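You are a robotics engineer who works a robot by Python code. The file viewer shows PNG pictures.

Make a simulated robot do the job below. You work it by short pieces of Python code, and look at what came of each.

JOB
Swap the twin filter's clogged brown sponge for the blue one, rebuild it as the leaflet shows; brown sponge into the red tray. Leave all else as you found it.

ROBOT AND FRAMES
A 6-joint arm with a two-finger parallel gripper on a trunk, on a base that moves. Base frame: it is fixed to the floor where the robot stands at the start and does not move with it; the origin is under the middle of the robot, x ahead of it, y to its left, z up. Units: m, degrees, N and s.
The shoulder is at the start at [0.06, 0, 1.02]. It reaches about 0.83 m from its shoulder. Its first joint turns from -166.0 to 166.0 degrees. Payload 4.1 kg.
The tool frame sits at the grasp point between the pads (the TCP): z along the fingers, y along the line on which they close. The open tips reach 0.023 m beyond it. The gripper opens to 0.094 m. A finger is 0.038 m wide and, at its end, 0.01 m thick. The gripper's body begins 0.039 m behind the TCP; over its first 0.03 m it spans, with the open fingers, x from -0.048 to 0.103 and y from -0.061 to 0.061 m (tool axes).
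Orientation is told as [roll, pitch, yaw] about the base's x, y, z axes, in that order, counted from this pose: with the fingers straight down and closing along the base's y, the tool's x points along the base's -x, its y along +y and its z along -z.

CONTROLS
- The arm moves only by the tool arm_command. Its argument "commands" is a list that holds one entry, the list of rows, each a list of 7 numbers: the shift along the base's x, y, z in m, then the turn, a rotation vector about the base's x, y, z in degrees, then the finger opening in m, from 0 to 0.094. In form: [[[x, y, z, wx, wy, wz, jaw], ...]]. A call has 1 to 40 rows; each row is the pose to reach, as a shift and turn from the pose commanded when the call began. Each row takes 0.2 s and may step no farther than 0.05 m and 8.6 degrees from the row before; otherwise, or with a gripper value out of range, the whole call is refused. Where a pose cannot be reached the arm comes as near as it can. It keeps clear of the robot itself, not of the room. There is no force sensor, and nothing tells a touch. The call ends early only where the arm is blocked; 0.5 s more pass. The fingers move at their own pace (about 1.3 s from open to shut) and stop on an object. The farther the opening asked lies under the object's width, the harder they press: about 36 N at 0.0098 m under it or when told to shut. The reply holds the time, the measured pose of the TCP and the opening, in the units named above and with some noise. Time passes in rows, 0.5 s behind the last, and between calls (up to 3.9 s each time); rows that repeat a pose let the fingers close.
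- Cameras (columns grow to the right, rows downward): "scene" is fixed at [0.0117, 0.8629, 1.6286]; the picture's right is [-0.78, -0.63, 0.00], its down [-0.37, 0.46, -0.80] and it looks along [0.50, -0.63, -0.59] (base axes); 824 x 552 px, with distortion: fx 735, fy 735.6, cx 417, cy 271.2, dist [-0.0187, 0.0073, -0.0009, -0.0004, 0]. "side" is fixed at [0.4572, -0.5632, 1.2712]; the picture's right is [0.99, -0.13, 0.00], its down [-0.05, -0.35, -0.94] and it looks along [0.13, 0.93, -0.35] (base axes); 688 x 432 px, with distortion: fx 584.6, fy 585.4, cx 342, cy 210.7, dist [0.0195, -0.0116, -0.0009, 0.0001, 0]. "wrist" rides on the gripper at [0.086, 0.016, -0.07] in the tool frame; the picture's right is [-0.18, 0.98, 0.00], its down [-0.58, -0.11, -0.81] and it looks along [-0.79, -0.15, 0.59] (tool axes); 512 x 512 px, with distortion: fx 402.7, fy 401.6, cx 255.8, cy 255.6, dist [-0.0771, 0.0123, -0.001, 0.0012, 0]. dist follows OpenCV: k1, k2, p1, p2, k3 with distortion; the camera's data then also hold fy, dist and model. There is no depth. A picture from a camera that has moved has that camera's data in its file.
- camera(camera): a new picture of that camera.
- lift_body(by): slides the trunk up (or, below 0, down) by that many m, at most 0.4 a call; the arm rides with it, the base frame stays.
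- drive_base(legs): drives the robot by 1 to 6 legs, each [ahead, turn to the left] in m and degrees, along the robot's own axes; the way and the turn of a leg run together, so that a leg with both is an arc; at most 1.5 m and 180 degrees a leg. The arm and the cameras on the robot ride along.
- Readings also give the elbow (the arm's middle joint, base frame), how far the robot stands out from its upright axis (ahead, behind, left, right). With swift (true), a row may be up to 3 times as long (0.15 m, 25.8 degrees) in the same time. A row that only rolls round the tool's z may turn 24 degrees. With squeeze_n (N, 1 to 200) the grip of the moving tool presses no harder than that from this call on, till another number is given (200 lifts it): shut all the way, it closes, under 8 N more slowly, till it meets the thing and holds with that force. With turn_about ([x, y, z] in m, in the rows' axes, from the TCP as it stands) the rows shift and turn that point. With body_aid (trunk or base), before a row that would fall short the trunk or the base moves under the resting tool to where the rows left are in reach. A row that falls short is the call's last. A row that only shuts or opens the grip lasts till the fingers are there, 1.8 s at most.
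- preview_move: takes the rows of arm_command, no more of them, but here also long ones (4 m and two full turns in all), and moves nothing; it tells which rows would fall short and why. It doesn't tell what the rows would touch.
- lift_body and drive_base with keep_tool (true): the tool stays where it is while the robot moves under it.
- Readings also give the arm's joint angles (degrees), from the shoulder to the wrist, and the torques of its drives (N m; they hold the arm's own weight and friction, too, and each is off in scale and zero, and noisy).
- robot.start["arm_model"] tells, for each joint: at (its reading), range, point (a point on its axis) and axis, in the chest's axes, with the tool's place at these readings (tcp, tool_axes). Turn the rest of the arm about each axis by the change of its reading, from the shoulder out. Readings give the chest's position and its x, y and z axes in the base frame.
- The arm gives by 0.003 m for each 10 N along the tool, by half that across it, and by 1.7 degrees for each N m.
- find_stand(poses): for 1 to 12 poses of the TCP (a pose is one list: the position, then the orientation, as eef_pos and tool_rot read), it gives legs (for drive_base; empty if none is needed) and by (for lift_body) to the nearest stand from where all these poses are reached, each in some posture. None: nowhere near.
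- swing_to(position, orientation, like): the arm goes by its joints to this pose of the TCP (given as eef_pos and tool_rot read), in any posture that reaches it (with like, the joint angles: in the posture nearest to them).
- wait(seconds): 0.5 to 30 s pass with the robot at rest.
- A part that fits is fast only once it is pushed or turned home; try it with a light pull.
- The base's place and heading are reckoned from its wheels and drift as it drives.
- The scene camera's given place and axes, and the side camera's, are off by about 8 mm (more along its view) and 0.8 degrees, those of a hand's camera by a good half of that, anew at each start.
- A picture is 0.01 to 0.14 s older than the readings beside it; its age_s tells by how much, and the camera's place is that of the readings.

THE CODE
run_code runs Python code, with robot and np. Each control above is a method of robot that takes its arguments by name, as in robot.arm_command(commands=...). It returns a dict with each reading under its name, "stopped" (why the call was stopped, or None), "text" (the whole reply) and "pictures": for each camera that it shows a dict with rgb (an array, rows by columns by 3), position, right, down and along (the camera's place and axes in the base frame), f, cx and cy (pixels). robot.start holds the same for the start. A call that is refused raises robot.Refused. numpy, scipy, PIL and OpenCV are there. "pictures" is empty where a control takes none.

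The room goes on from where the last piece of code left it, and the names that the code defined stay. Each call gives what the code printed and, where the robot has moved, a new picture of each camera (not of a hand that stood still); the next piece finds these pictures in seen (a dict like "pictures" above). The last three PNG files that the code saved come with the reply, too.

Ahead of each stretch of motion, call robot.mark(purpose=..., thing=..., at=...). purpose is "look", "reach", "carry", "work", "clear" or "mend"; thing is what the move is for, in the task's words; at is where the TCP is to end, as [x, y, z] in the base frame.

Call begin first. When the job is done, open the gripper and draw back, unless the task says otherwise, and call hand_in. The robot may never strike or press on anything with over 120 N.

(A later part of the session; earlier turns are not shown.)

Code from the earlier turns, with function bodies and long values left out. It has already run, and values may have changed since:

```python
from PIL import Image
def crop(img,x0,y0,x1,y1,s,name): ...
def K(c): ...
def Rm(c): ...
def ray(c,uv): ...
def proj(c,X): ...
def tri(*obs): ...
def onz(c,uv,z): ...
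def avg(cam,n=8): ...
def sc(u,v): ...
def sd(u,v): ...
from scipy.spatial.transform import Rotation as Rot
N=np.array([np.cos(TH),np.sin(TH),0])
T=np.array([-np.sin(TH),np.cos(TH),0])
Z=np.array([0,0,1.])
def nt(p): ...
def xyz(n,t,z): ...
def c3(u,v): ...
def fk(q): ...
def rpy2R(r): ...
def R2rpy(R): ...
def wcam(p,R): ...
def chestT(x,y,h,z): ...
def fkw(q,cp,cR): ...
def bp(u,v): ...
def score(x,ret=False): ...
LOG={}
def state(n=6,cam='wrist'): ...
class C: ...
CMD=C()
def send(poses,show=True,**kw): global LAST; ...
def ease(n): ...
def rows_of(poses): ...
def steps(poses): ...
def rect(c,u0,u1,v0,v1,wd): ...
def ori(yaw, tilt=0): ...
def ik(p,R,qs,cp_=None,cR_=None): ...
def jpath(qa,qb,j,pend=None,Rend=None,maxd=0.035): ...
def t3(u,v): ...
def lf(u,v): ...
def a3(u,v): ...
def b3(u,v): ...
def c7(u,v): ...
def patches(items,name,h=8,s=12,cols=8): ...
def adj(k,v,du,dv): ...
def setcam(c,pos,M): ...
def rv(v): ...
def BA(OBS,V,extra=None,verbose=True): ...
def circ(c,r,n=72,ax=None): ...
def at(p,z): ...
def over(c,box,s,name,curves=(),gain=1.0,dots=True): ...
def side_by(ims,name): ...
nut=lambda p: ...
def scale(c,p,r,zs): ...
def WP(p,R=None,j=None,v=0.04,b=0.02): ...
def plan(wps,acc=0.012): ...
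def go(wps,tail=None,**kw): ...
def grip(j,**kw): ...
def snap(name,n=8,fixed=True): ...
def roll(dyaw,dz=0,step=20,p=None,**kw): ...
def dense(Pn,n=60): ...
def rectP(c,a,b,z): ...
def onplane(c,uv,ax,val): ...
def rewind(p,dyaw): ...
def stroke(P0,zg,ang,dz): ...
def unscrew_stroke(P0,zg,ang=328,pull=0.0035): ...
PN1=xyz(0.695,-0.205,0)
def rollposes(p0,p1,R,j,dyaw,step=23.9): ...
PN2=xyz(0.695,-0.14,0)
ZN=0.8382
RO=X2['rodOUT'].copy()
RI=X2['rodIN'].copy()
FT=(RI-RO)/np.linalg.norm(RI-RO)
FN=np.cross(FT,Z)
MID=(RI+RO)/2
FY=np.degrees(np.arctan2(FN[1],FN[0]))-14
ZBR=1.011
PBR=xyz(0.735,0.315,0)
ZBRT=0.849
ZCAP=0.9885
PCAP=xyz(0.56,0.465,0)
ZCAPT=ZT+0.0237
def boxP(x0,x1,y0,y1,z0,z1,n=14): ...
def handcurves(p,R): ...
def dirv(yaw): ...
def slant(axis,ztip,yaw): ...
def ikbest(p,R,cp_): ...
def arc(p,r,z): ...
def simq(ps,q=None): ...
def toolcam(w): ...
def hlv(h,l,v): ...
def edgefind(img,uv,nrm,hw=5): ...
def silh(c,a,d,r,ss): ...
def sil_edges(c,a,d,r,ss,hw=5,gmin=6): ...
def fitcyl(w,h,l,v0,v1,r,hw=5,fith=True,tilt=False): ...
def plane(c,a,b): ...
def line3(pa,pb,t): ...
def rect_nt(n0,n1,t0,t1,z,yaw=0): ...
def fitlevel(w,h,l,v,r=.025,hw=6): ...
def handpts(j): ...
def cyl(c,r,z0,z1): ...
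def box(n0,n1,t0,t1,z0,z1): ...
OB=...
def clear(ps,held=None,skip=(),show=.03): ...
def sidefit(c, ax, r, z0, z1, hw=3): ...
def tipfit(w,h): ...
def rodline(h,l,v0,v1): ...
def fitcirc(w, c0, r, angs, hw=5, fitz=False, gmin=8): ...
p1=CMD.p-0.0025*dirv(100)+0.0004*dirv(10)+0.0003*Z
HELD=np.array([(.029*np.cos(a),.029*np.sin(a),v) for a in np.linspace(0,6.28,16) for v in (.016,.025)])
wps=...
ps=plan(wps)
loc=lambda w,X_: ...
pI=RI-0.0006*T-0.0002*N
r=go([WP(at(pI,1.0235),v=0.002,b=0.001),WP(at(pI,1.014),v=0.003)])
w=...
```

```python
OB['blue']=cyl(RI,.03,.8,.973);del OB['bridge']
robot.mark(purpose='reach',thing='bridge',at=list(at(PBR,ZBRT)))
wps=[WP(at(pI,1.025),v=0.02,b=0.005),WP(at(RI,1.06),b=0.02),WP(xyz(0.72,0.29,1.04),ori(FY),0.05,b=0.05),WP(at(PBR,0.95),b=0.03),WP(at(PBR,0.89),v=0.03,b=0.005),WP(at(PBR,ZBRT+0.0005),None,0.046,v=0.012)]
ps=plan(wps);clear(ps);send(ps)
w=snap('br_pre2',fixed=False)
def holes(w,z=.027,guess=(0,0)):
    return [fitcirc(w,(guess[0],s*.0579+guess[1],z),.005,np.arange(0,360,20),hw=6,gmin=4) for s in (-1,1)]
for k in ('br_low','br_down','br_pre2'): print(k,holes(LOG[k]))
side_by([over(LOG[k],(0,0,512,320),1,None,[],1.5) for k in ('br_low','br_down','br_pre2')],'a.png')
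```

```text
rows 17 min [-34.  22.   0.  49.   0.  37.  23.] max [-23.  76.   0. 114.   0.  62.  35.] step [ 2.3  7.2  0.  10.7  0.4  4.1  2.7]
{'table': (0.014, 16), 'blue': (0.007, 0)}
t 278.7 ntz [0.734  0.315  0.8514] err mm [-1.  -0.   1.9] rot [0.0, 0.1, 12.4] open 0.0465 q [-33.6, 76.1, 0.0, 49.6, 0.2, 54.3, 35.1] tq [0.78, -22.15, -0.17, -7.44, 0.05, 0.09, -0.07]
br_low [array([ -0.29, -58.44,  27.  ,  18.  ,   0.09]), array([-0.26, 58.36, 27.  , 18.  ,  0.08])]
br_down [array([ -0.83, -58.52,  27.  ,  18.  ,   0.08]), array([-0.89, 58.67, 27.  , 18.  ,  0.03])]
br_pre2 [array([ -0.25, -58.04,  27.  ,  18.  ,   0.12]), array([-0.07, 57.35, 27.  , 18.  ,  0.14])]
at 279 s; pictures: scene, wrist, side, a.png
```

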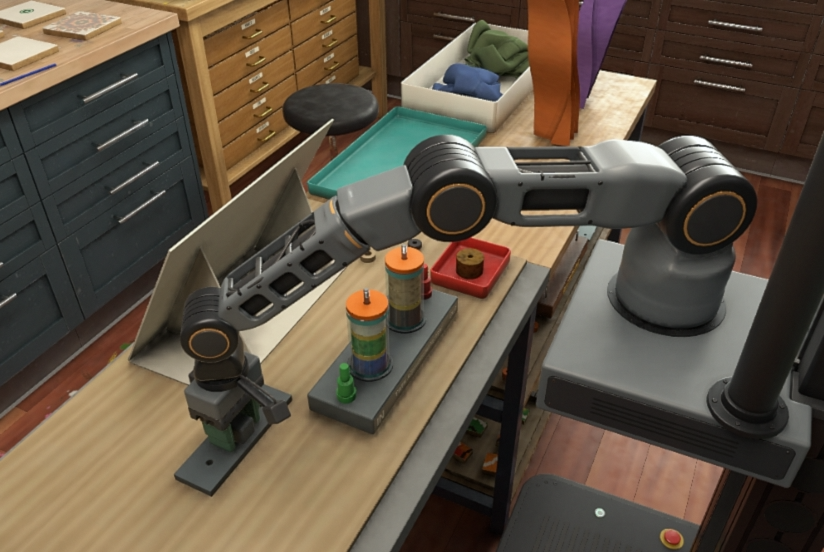

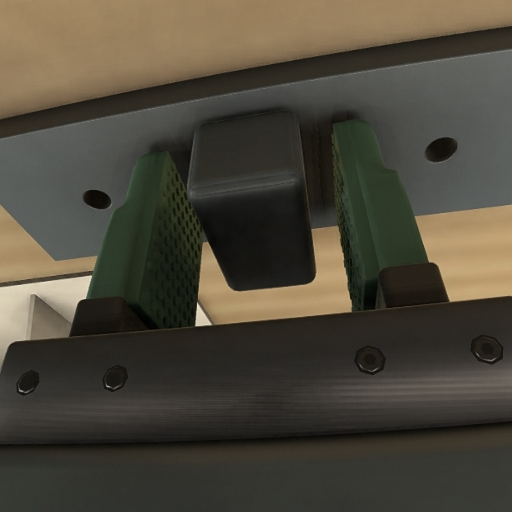

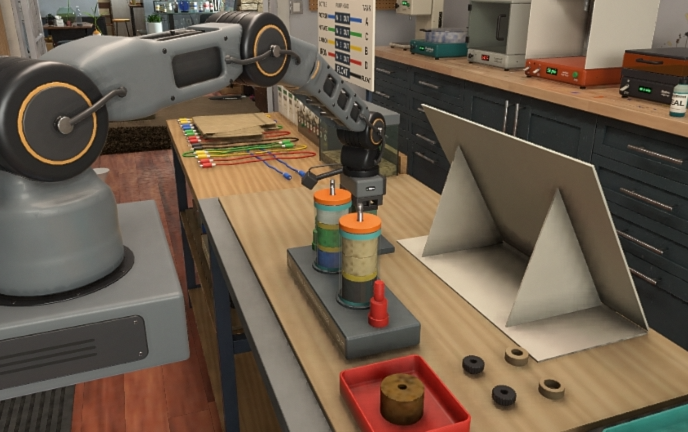

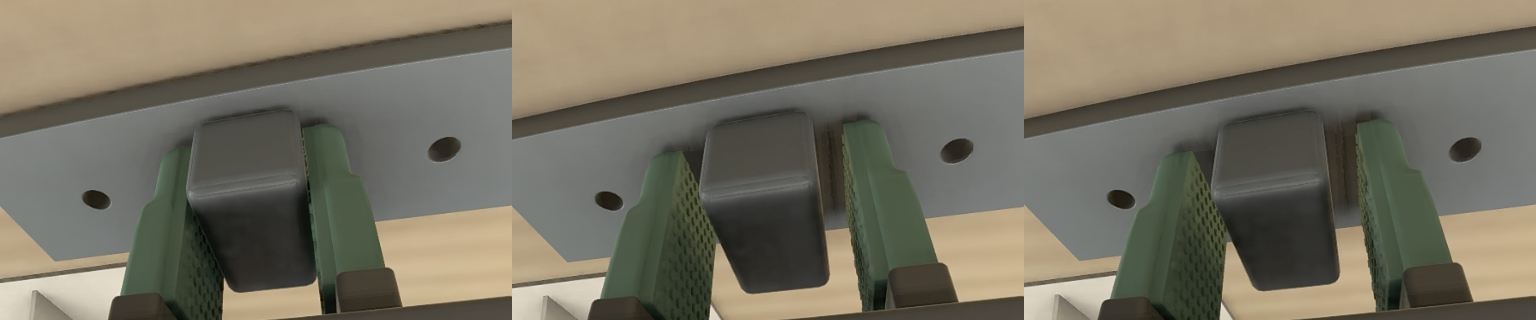

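```python
p1=CMD.p+0.0009*N-0.001*Z-0.0002*T
send([(p1,CMD.R,0.04),(p1,CMD.R,0.0)],squeeze_n=35)
robot.mark(purpose='carry',thing='bridge',at=list(at(MID,ZBR)))
HELD=boxP(-.031,.031,-.095,.095,.027,.038,12)
wps=[WP(at(p1,0.875),v=0.015,b=0.005),WP(at(p1,1.0),b=0.03),WP(xyz(0.70,0.26,1.075),b=0.04),WP(at(MID,1.075),b=0.015),WP(at(MID,1.040),v=0.012)]
ps=plan(wps);clear(ps,HELD);send(ps)
w=snap('br_up2',n=12)
print(holes(w))
def caps(w):
    out=[]
    for P_ in (RO,RI):
        l=loc(w,at(P_,.9645));out.append((fitcirc(w,l,.0292,np.arange(-50,51,5),hw=4),(l*1000).round(2)))
    return out
for k in ('br_lift','br_up2'): print(k,caps(LOG[k]))
over(w,(0,0,512,260),3,'a.png',[circ(at(RI,.9645),.0292),circ(at(RO,.9645),.0292)],1.3)
side_by([over(w['D'],(295,150,405,240),8,None,[],1.2),over(w['S'],(325,215,440,325),6,None,[],1.2)],'b.png')
```

```text
t 279.8 ntz [0.7351 0.3151 0.8505] err mm [-0.8  0.3  2. ] rot [0.0, 0.0, 12.4] open 0.0297 q [-33.5, 76.7, 0.0, 48.6, 0.1, 54.7, 35.0] tq [0.04, -23.03, -0.13, -6.91, 0.13, -0.19, -0.05]
rows 17 min [-34.  16.   0.  49.   0.  43.  17.] max [-15.  77.   0. 118.   0.  64.  35.] step [3.3 7.3 0.  9.3 0.1 3.5 3.3]
{'table': (0.01, 0), 'OUT': (0.029, 16), 'rodO': (0.028, 16), 'rodI': (0.028, 16), 'blue': (0.029, 16)}
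t 283.6 ntz [0.6075 0.0835 1.0402] err mm [-1.1  0.4  0.2] rot [0.0, 0.1, 12.4] open 0.0297 q [-15.4, 18.9, 0.0, 118.0, 0.2, 43.1, 16.8] tq [0.4, -14.16, -0.13, -6.73, 0.04, 0.06, -0.03]
[array([  0.4 , -58.93,  27.  ,  18.  ,   0.1 ]), array([ 0.68, 58.45, 27.  , 18.  ,  0.05])]
br_lift [(array([  0.12, -58.37,  51.5 ,  16.  ,   0.08]), array([  0.  , -57.91,  51.5 ])), (array([ 0.39, 58.47, 51.5 , 17.  ,  0.02]), array([ 0.  , 57.91, 51.5 ]))]
br_up2 [(array([ -0.99, -58.94,  75.5 ,  21.  ,   0.12]), array([  0.  , -57.91,  75.5 ])), (array([-0.78, 57.48, 75.5 ,  9.  ,  0.01]), array([ 0.  , 57.91, 75.5 ]))]
at 284 s; pictures: scene, wrist, side, a.png, b.png
```

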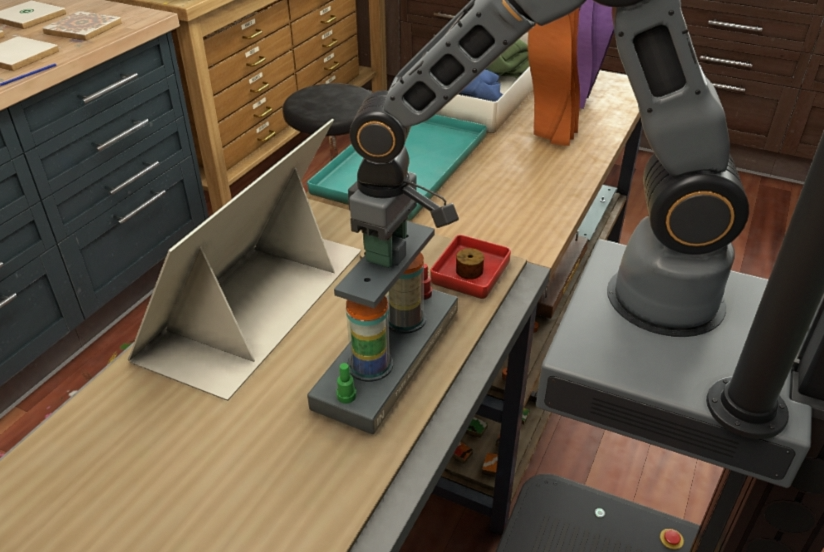

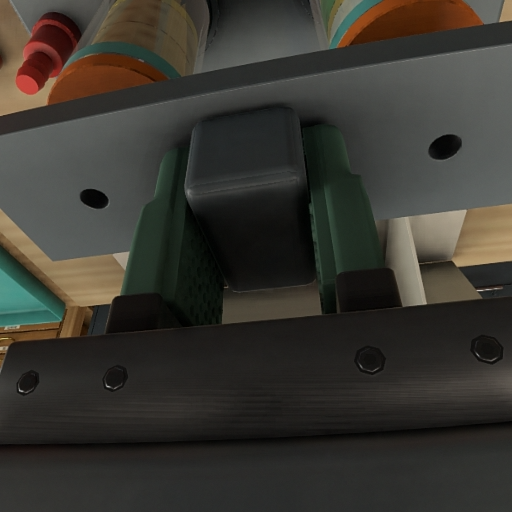

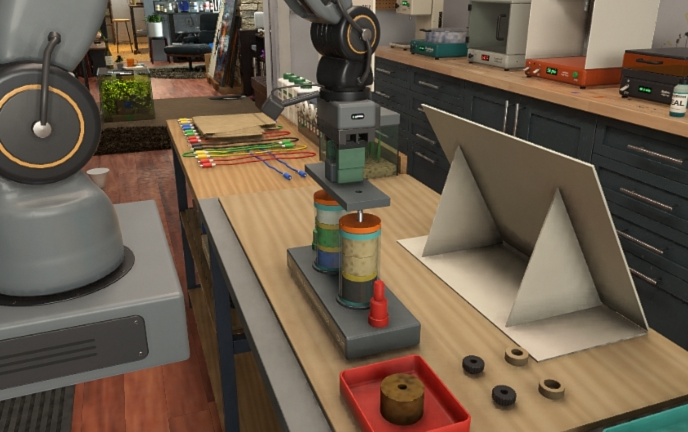

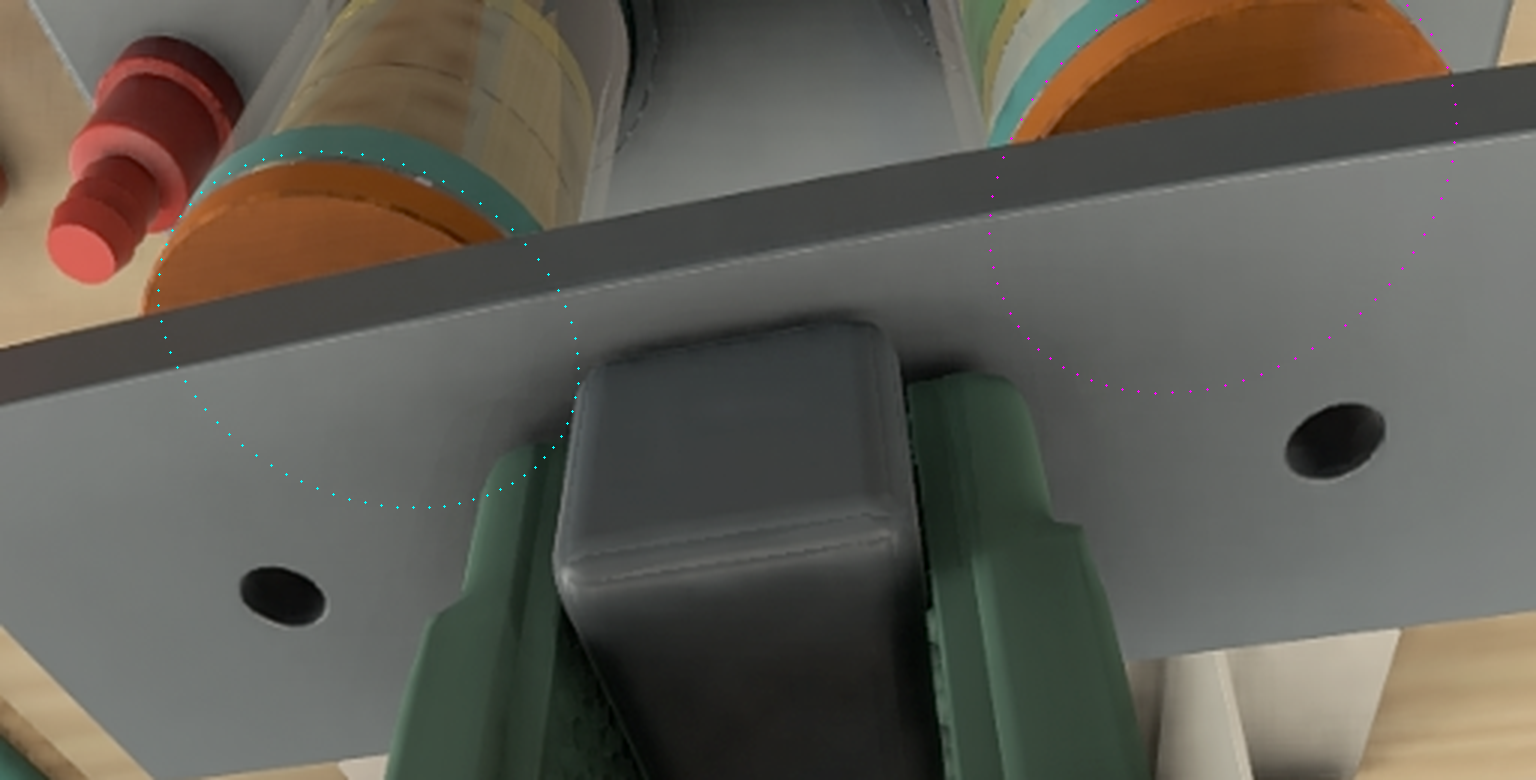

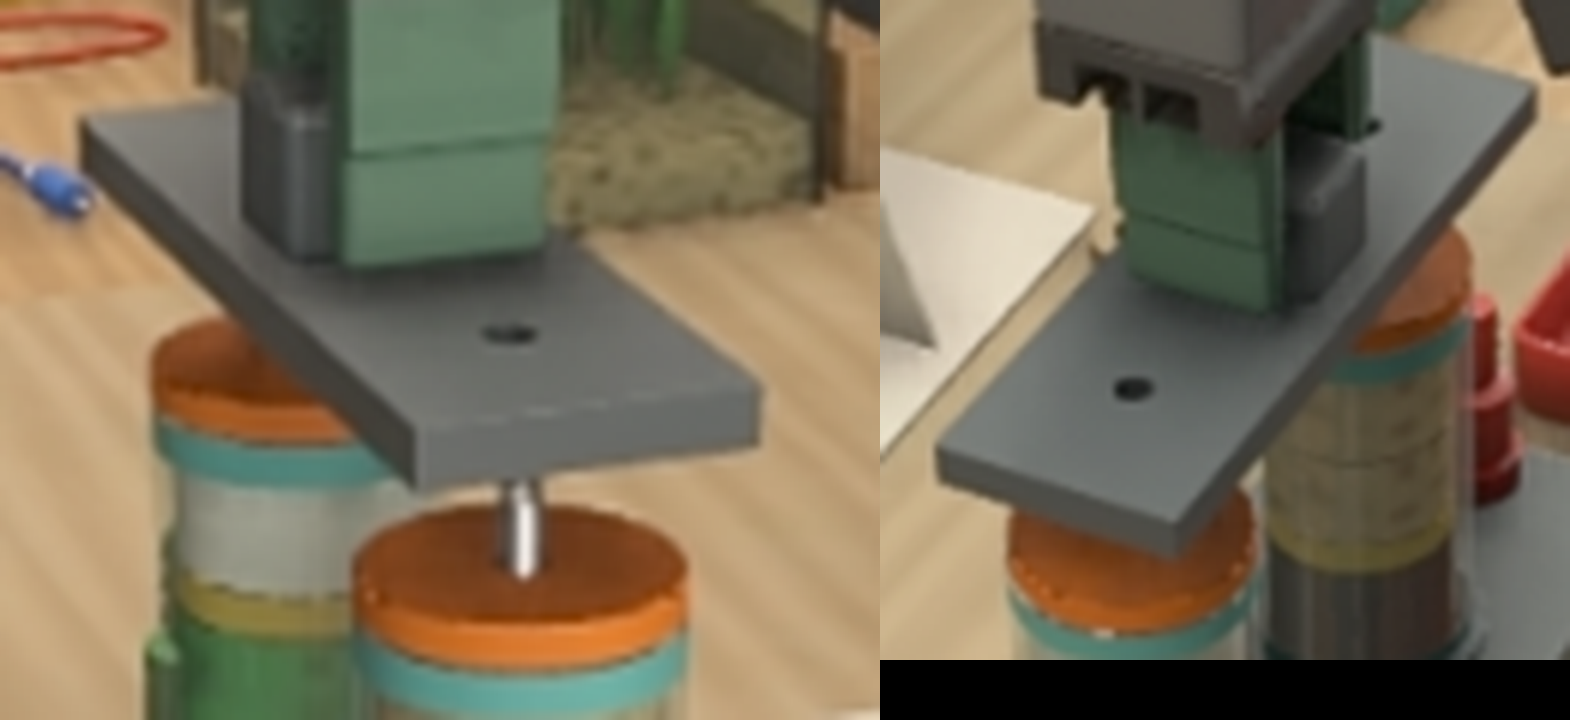

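```python
pI=MID+0.0018*N-0.0005*T
go([WP(at(pI,1.0365),ori(FY-0.1),v=0.003)])
w=snap('br_up3',n=12);print(holes(w));print(caps(w))
side_by([over(w['D'],(335,175,395,235),12,None,[np.array([at(RO,z) for z in np.arange(.975,1.02,.003)])],1.2),over(w['S'],(345,260,395,320),12,None,[np.array([at(RI,z) for z in np.arange(.975,1.02,.003)])],1.2)],'b.png')
```

```text
t 284.5 ntz [0.61   0.0831 1.0372] err mm [-0.3  0.5  0.7] rot [0.0, 0.1, 12.4] open 0.0297 q [-15.2, 19.7, 0.0, 117.5, 0.2, 42.9, 16.7] tq [0.44, -13.24, -0.11, -6.41, 0.03, -0.05, 0.0]
[array([  0.39, -58.93,  27.  ,  18.  ,   0.11]), array([ 0.68, 58.45, 27.  , 18.  ,  0.06])]
[(array([  2.27, -58.98,  72.  ,  21.  ,   0.16]), array([  1.71, -57.46,  72.  ])), (array([ 2.31, 57.41, 72.  ,  6.  ,  0.01]), array([ 1.92, 58.35, 72.  ]))]
at 284 s; pictures: scene, wrist, side, b.png
```

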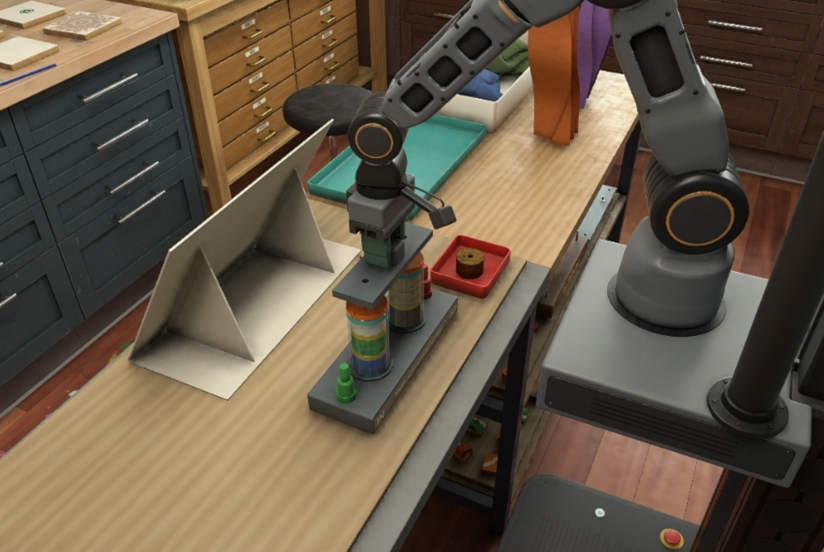

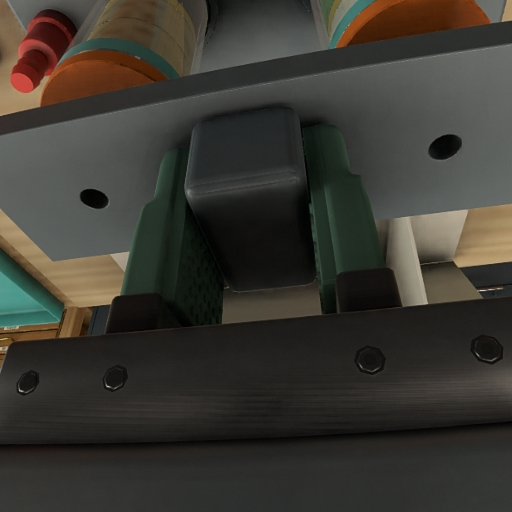

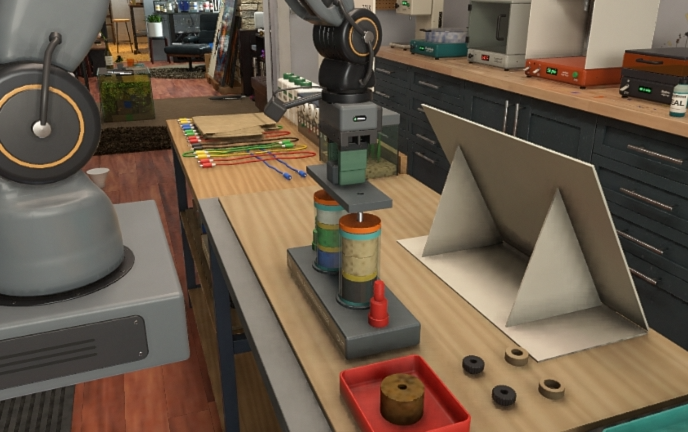

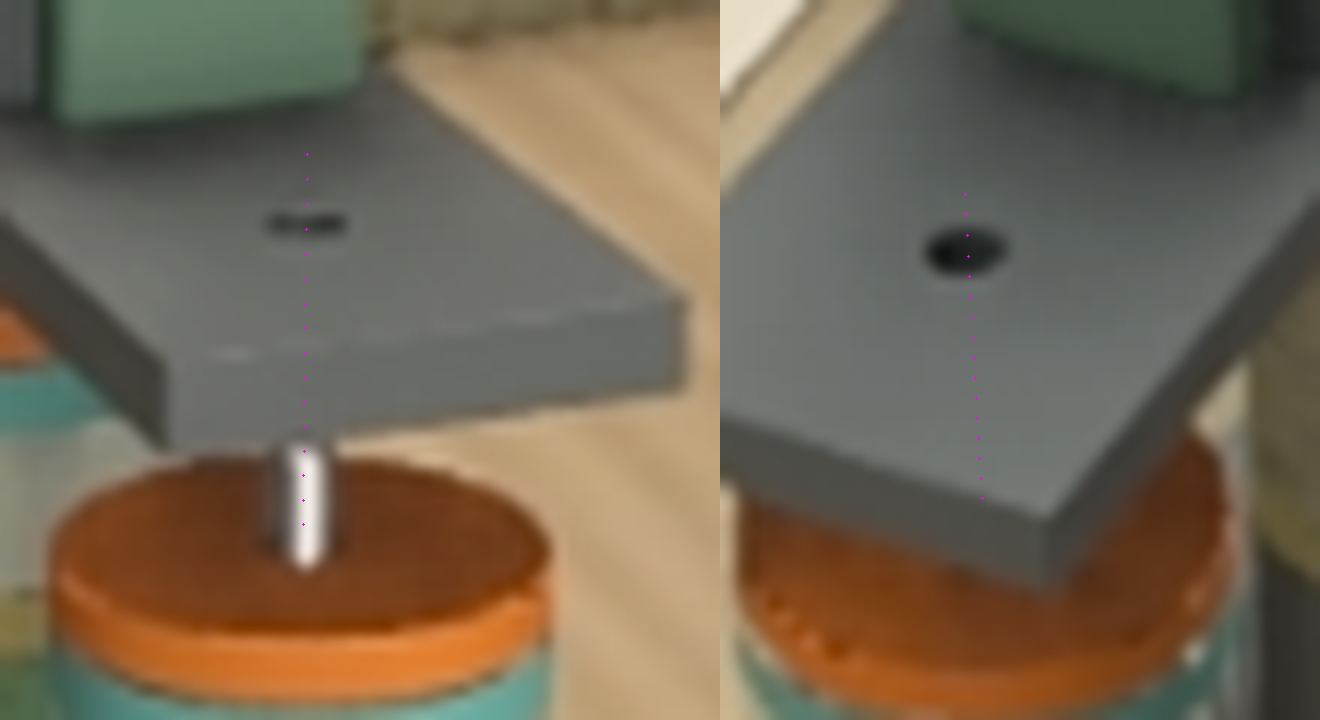

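```python
pI=pI-0.0004*T-0.0003*N
r=go([WP(at(pI,1.029),v=0.0025)])
if r['eef_pos'][2]-CMD.p[2]<0.003:
    go([WP(at(pI,1.016),v=0.006,b=0.002),WP(at(pI,1.0085),v=0.003)])
w=snap('br_seat')
side_by([over(LOG[k],(0,0,512,320),1,None,[],1.5) for k in ('br_grip','br_seat')],'a.png')
side_by([over(LOG[k]['D'],(295,160,405,260),6,None,[],1.2) for k in ('br_grip','br_seat')],'b.png')
```

```text
t 285.6 ntz [0.6091 0.083  1.0293] err mm [-0.9  0.8  0.3] rot [0.0, 0.1, 12.4] open 0.0297 q [-15.3, 20.7, 0.0, 117.8, 0.2, 41.6, 16.8] tq [0.25, -13.83, 0.04, -6.47, 0.08, -0.05, -0.02]
t 286.9 ntz [0.6098 0.082  1.0107] err mm [-0.3 -0.2  2.2] rot [0.0, 0.0, 12.4] open 0.0297 q [-15.2, 23.1, 0.0, 118.3, 0.2, 38.6, 16.7] tq [0.38, -11.65, -0.04, -5.59, 0.28, -0.04, -0.13]
at 287 s; pictures: scene, wrist, side, a.png, b.png
```

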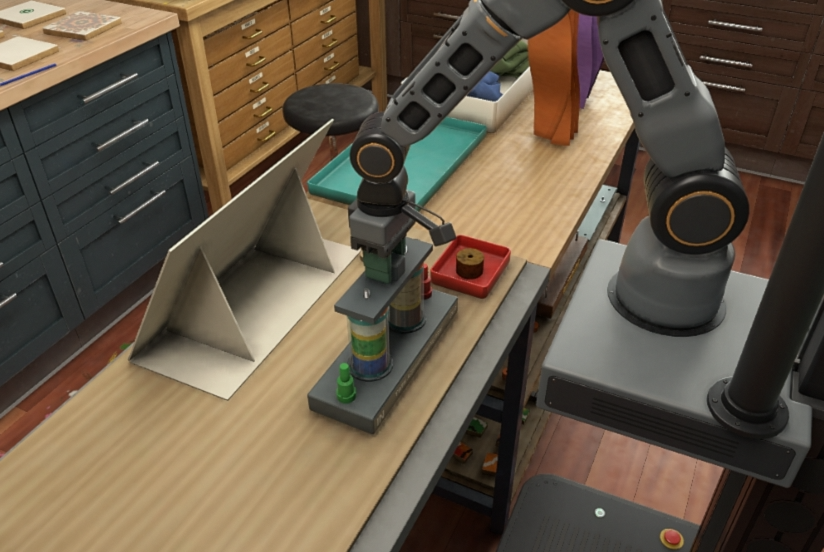

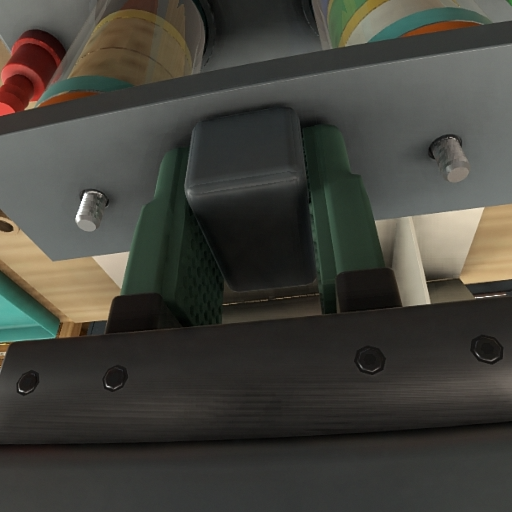

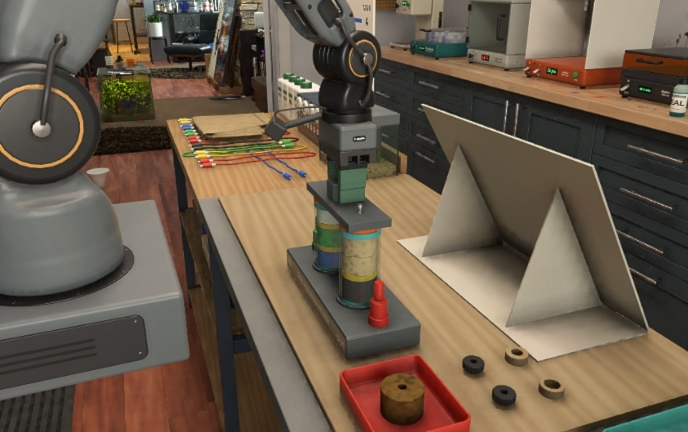

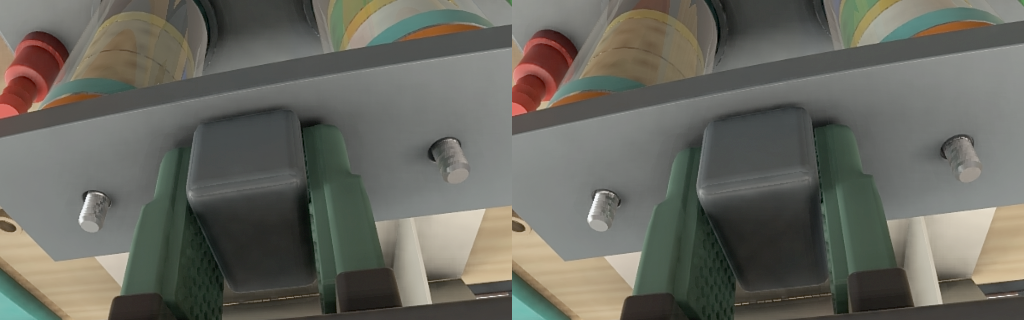

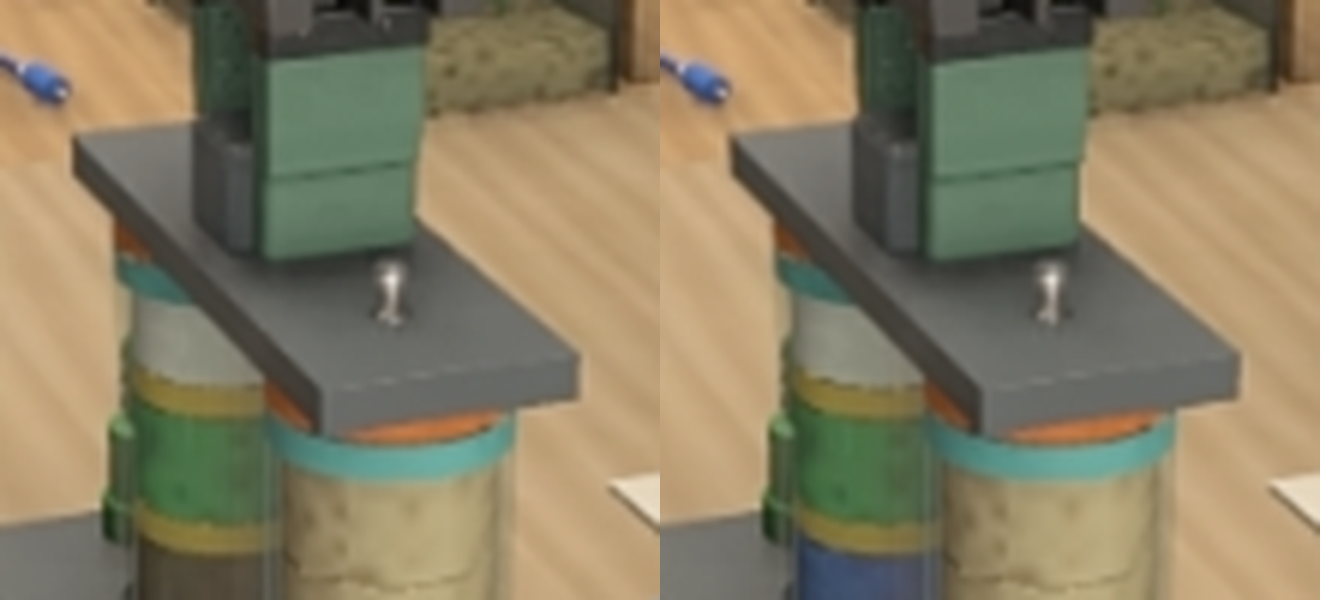

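```python
import inspect
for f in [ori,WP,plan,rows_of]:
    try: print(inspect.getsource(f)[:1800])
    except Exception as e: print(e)
w=snap('now1')
Image.fromarray(w['S']['rgb'].astype(np.uint8)).resize((1236,828),Image.LANCZOS).save('s.png')
Image.fromarray(w['D']['rgb'].astype(np.uint8)).resize((1376,864),Image.LANCZOS).save('d.png')
ims=[over(LOG[k],(128,80,384,336),2,None) for k in ['n1_pre','n1_grip','n1_down']]
ims2=[over(LOG[k],(128,80,384,336),2,None) for k in ['n2_pre','n2_s5','n2_down']]
im=Image.new('RGB',(1536,1024))
for i,a in enumerate(ims): im.paste(a,(512*i,0))
for i,a in enumerate(ims2): im.paste(a,(512*i,512))
im.save('ref.png')
for k in ['n1_pre','n1_grip','n1_pull','n1_t60','n1_s2','n1_s3','n1_s4','n1_abovetable','n1_down','n2_pre','n2_s4','n2_s5','n2_down']:
    c=LOG[k].get('cmd')
    if c is not None: print(k,nt(c[0]),Rot.from_matrix(c[1]@ori(0).T).as_euler('xyz',degrees=True).round(1), nt(LOG[k]['meas'][0]))
```

```text
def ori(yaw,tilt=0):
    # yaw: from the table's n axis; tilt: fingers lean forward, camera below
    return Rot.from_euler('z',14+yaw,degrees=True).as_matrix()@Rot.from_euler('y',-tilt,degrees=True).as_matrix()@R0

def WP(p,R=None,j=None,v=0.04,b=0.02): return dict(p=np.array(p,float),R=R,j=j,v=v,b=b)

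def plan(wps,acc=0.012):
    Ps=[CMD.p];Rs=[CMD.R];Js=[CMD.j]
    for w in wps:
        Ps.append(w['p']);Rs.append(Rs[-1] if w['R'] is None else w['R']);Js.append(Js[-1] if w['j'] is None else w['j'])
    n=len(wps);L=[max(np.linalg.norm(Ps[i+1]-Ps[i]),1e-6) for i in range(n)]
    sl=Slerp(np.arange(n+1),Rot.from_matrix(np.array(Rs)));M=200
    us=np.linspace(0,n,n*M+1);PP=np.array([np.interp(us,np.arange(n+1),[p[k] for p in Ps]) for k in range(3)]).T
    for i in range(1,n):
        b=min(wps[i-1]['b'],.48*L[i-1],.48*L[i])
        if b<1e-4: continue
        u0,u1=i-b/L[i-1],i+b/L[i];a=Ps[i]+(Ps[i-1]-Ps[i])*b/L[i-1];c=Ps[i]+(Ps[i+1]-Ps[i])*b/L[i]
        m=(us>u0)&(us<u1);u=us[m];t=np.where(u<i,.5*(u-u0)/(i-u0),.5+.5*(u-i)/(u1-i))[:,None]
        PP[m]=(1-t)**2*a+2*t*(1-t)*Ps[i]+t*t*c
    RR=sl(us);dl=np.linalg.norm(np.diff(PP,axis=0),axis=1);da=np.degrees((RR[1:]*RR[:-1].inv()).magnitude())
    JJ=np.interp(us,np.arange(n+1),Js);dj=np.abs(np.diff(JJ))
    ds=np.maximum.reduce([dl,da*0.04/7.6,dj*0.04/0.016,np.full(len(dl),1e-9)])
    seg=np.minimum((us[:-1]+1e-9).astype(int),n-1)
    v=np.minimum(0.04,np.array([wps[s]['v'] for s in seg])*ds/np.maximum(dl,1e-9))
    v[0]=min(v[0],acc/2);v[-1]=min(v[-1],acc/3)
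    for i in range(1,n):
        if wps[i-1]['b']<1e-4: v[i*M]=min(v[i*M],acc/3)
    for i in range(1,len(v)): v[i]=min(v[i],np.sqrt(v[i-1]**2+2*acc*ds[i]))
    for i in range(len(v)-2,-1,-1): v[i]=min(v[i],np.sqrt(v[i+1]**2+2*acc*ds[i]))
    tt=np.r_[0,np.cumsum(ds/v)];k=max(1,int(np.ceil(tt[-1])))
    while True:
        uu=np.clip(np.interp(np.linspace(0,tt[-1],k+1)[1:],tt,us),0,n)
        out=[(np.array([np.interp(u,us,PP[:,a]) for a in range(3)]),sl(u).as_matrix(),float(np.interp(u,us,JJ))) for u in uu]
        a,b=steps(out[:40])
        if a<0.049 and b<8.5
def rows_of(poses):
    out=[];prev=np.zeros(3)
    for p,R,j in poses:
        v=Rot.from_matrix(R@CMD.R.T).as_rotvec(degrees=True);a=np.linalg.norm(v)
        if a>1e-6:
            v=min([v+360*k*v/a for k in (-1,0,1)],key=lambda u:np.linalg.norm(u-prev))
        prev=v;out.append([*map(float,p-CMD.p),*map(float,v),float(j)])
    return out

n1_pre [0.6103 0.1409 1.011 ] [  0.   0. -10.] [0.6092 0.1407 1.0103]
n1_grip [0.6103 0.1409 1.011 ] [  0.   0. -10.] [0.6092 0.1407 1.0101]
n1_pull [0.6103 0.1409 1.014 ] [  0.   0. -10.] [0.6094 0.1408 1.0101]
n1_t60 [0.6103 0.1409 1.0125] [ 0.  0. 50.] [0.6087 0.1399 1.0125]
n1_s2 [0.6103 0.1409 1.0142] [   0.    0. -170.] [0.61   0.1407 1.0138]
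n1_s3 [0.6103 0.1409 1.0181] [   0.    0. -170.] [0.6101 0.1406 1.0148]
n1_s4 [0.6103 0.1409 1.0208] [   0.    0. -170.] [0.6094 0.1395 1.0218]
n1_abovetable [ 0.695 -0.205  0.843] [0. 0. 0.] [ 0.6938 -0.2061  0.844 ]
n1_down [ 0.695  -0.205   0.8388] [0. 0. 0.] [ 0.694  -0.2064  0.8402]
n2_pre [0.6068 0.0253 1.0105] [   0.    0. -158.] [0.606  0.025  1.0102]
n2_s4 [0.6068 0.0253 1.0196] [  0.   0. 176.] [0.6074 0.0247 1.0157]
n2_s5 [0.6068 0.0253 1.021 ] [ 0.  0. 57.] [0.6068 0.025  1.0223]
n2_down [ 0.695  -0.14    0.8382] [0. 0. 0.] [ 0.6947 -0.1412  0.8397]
at 287 s; pictures: s.png, d.png, ref.png
```

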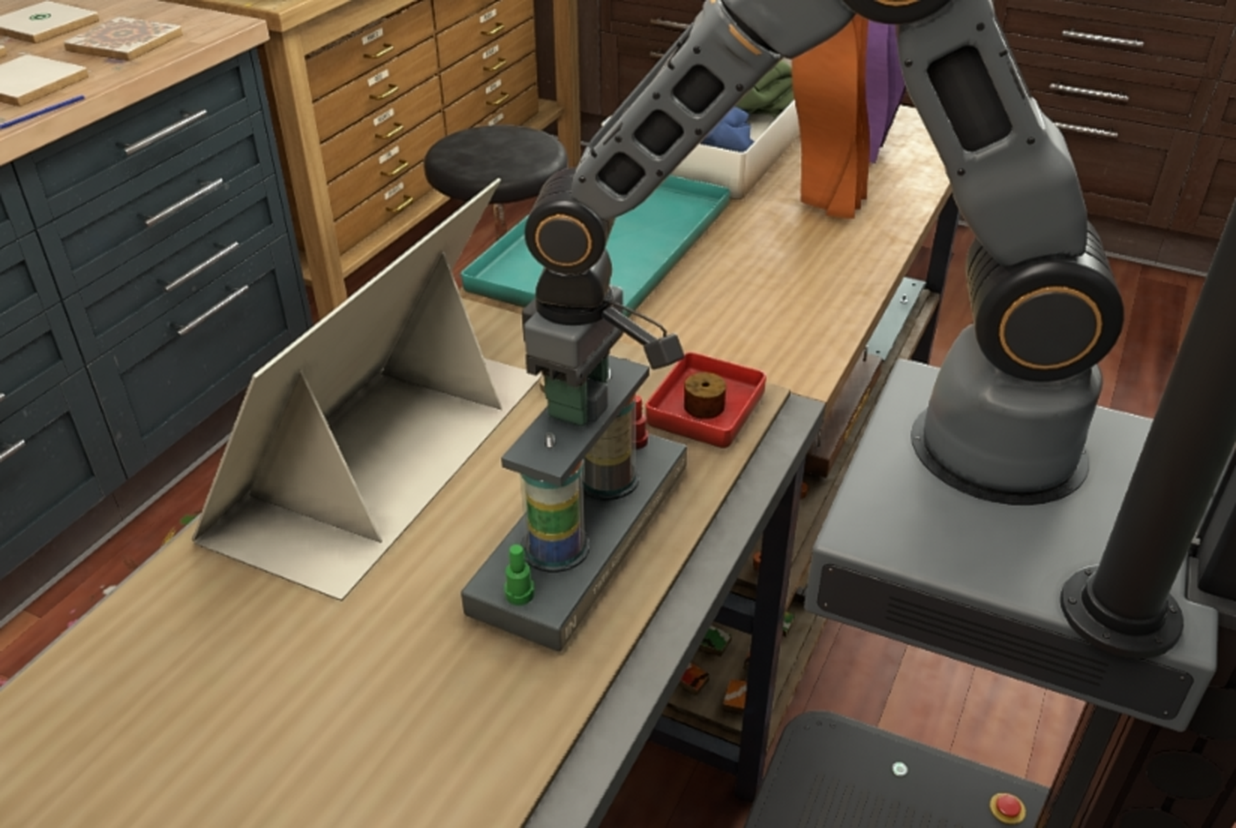

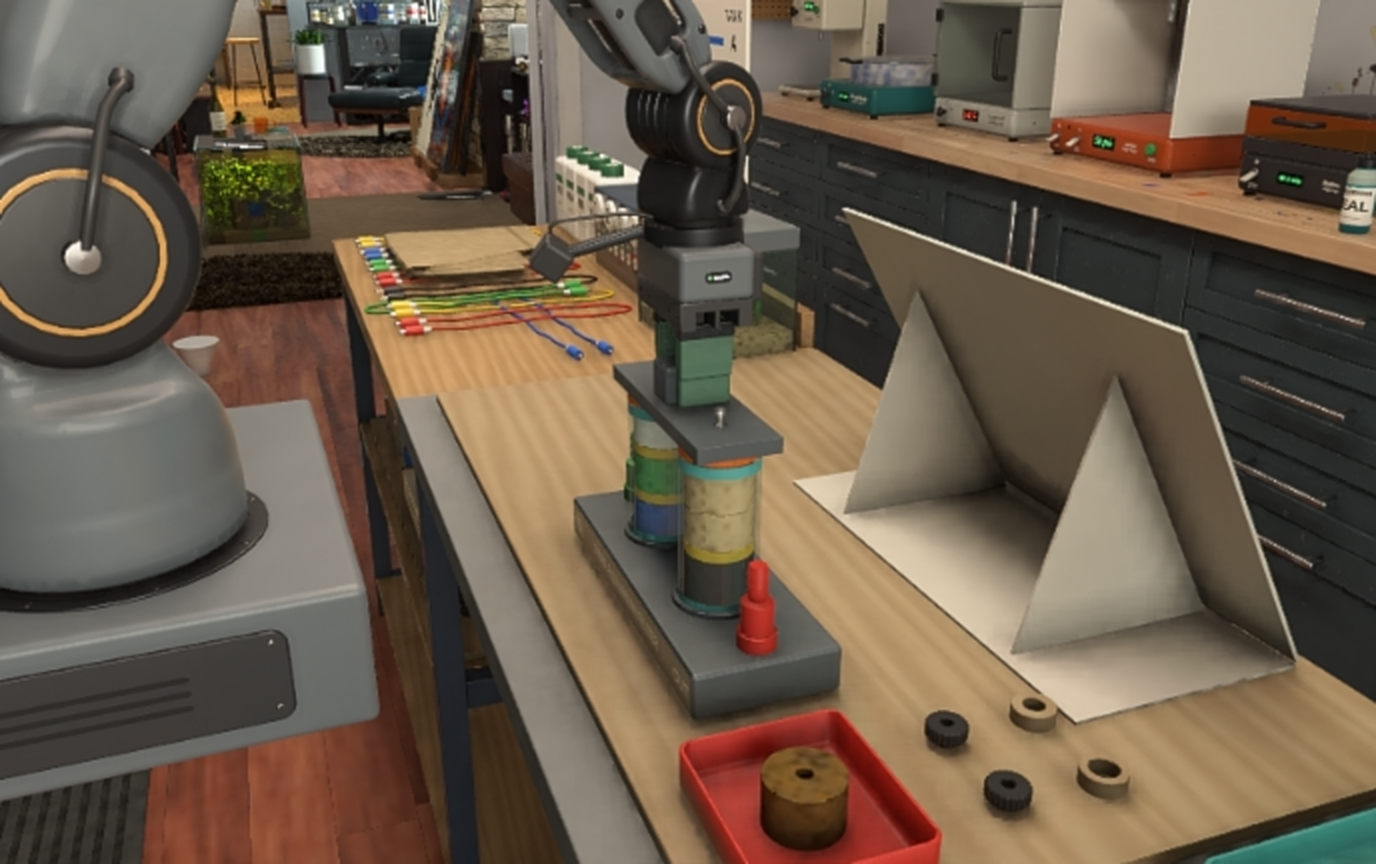

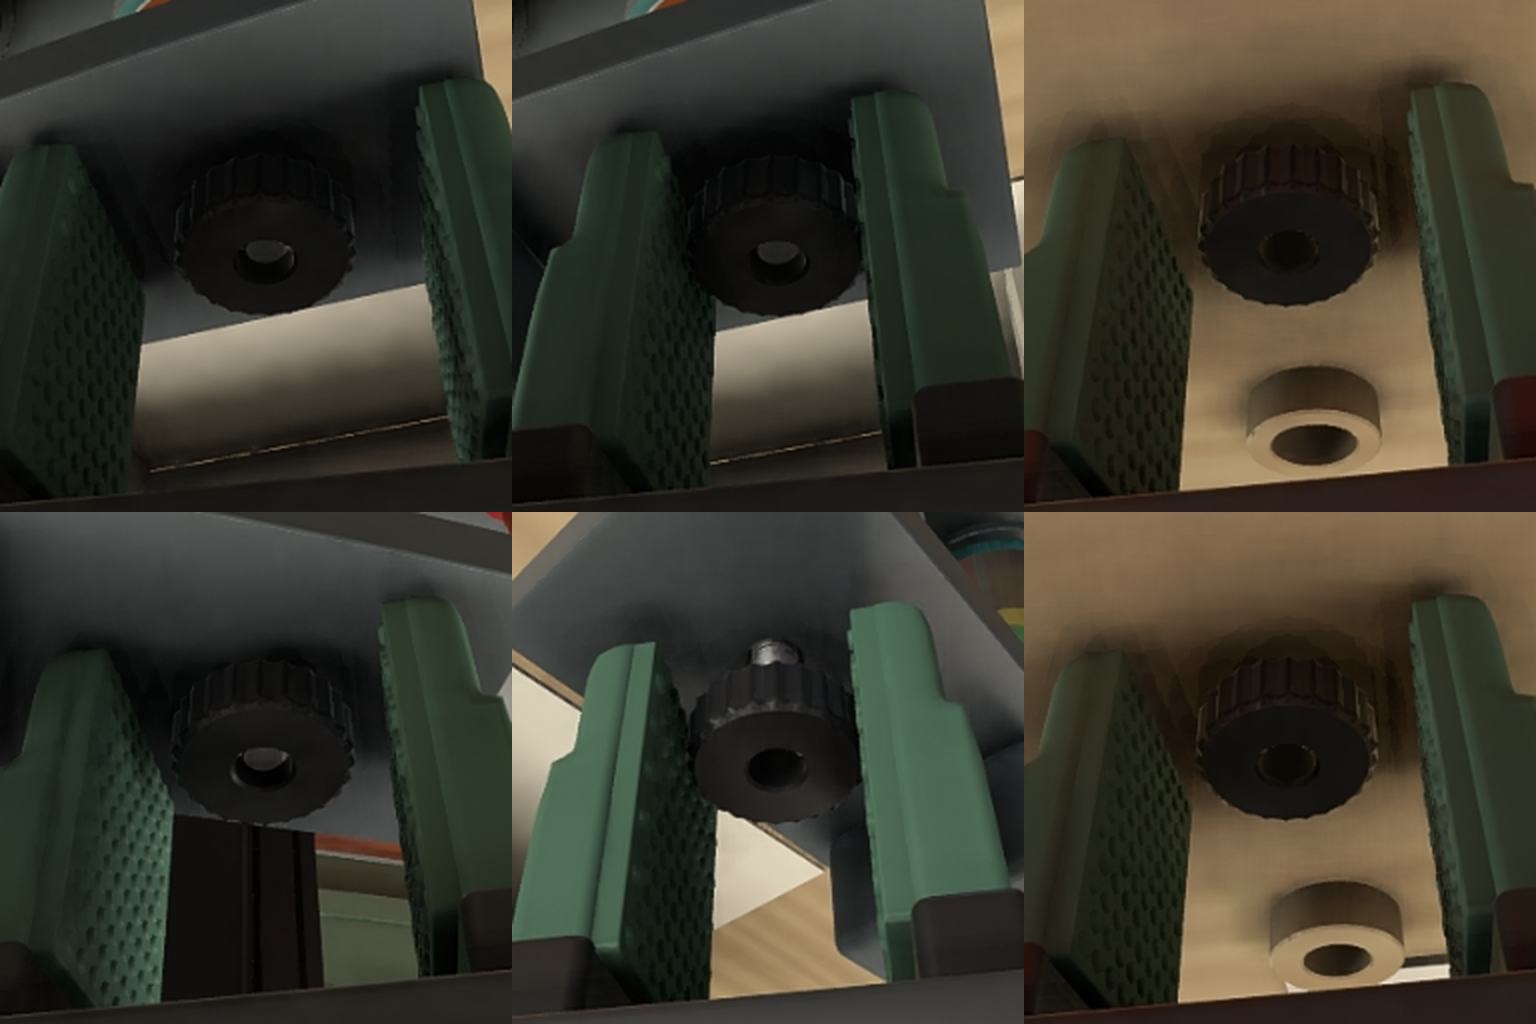

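```python
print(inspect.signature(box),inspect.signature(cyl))
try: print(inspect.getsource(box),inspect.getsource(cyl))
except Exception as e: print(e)
print(nt(MID),FY,FT,FN)
def obox(c,hn,ht,z0,z1):
    def f(P):
        d=P-c;q=np.stack([np.abs(d@FN)-hn,np.abs(d@FT)-ht,np.abs(P[:,2]-(z0+z1)/2)-(z1-z0)/2],1)
        return np.linalg.norm(np.maximum(q,0),axis=1)+np.minimum(q.max(1),0)
    return f
OB['bridge']=obox(MID,0.03,0.095,0.972,0.984);OB['handle']=obox(MID,0.02,0.016,0.984,1.0125)
OB.pop('blue',None)
p0=CMD.p.copy()
wps=[WP(at(p0,1.052),b=0.02),WP(xyz(0.65,-0.07,1.062),ori(0),0.046,b=0.05),WP(at(PN1,0.93),b=0.05),WP(at(PN1,0.862),v=0.03)]
ps=[(p0,CMD.R,0.046)]
j0=CMD.j;CMD.j=0.046;pp=plan(wps);CMD.j=j0
clear(ps+pp,show=0.05)
for p,R,j in pp: print(nt(p),end=' ')
```

```text
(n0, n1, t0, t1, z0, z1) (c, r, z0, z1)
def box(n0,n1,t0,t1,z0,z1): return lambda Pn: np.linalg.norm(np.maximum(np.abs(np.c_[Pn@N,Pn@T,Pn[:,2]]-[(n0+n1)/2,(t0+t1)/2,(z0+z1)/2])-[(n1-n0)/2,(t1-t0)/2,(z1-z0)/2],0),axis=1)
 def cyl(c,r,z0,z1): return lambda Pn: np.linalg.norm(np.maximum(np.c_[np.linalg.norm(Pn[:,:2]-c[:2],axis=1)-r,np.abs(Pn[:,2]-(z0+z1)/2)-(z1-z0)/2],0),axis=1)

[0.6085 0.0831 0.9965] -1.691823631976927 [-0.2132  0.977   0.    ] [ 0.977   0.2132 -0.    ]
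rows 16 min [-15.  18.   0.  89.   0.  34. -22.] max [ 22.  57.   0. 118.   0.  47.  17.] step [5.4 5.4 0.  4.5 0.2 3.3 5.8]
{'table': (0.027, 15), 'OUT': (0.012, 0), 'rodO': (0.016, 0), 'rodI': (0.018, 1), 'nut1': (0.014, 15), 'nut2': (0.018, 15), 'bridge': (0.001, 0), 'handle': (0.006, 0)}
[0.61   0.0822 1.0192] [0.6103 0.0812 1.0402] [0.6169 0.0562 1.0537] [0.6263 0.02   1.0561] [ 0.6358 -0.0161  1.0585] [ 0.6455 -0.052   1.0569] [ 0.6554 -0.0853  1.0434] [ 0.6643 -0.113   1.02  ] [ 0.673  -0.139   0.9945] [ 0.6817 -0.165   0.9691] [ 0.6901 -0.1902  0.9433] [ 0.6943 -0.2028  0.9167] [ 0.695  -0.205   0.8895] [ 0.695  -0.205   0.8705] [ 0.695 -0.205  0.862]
at 287 s; pictures: none, as the robot has not moved
```

```python
u=proj(w['D'],[at(PN1,0.8267),at(PN2,0.8267)]);print(u)
assert np.linalg.norm(u[0]-[504,390])<6
robot.mark(purpose='clear',thing='bridge',at=[float(x) for x in at(p0,1.052)])
grip(0.046)
robot.mark(purpose='reach',thing='thumb nut (IN side)',at=[float(x) for x in at(PN1,ZN)])
go([WP(at(p0,1.056),b=0.02),WP(xyz(0.65,-0.07,1.064),ori(0),0.046,b=0.05),WP(at(PN1,0.93),b=0.05),WP(at(PN1,0.865),v=0.03),WP(at(PN1,ZN+0.0003),v=0.012)])
w=snap('n1_pre2')
side_by([over(LOG['n1_down'],(128,80,384,336),3,None,gain=1.5),over(w,(128,80,384,336),3,None,gain=1.5)],'a.png')
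over(w['D'],(270,150,430,330),6,'d.png',[circ(RI,0.004,24),circ(RO,0.004,24)])
over(w['S'],(310,220,470,400),6,'s.png',[circ(RI,0.004,24),circ(RO,0.004,24)])
```

```text
[[504.268  391.3985]
 [473.0684 360.8086]]
t 287.7 ntz [0.6093 0.0824 1.009 ] err mm [-0.7  0.2  0.5] rot [0.0, 0.1, 12.4] open 0.0456 q [-15.2, 23.4, 0.0, 118.3, 0.2, 38.3, 16.7] tq [0.36, -14.04, 0.05, -5.74, 0.03, -0.04, -0.02]
t 291.4 ntz [ 0.6953 -0.2054  0.8396] err mm [ 0.3 -0.4  1.1] rot [0.3, 0.0, 14.2] open 0.0456 q [21.6, 59.9, 0.0, 87.5, 0.5, 32.6, -22.3] tq [0.23, -19.8, -0.07, -5.03, 0.03, -0.05, -0.05]
at 291 s; pictures: scene, wrist, side, a.png, d.png, s.png
```

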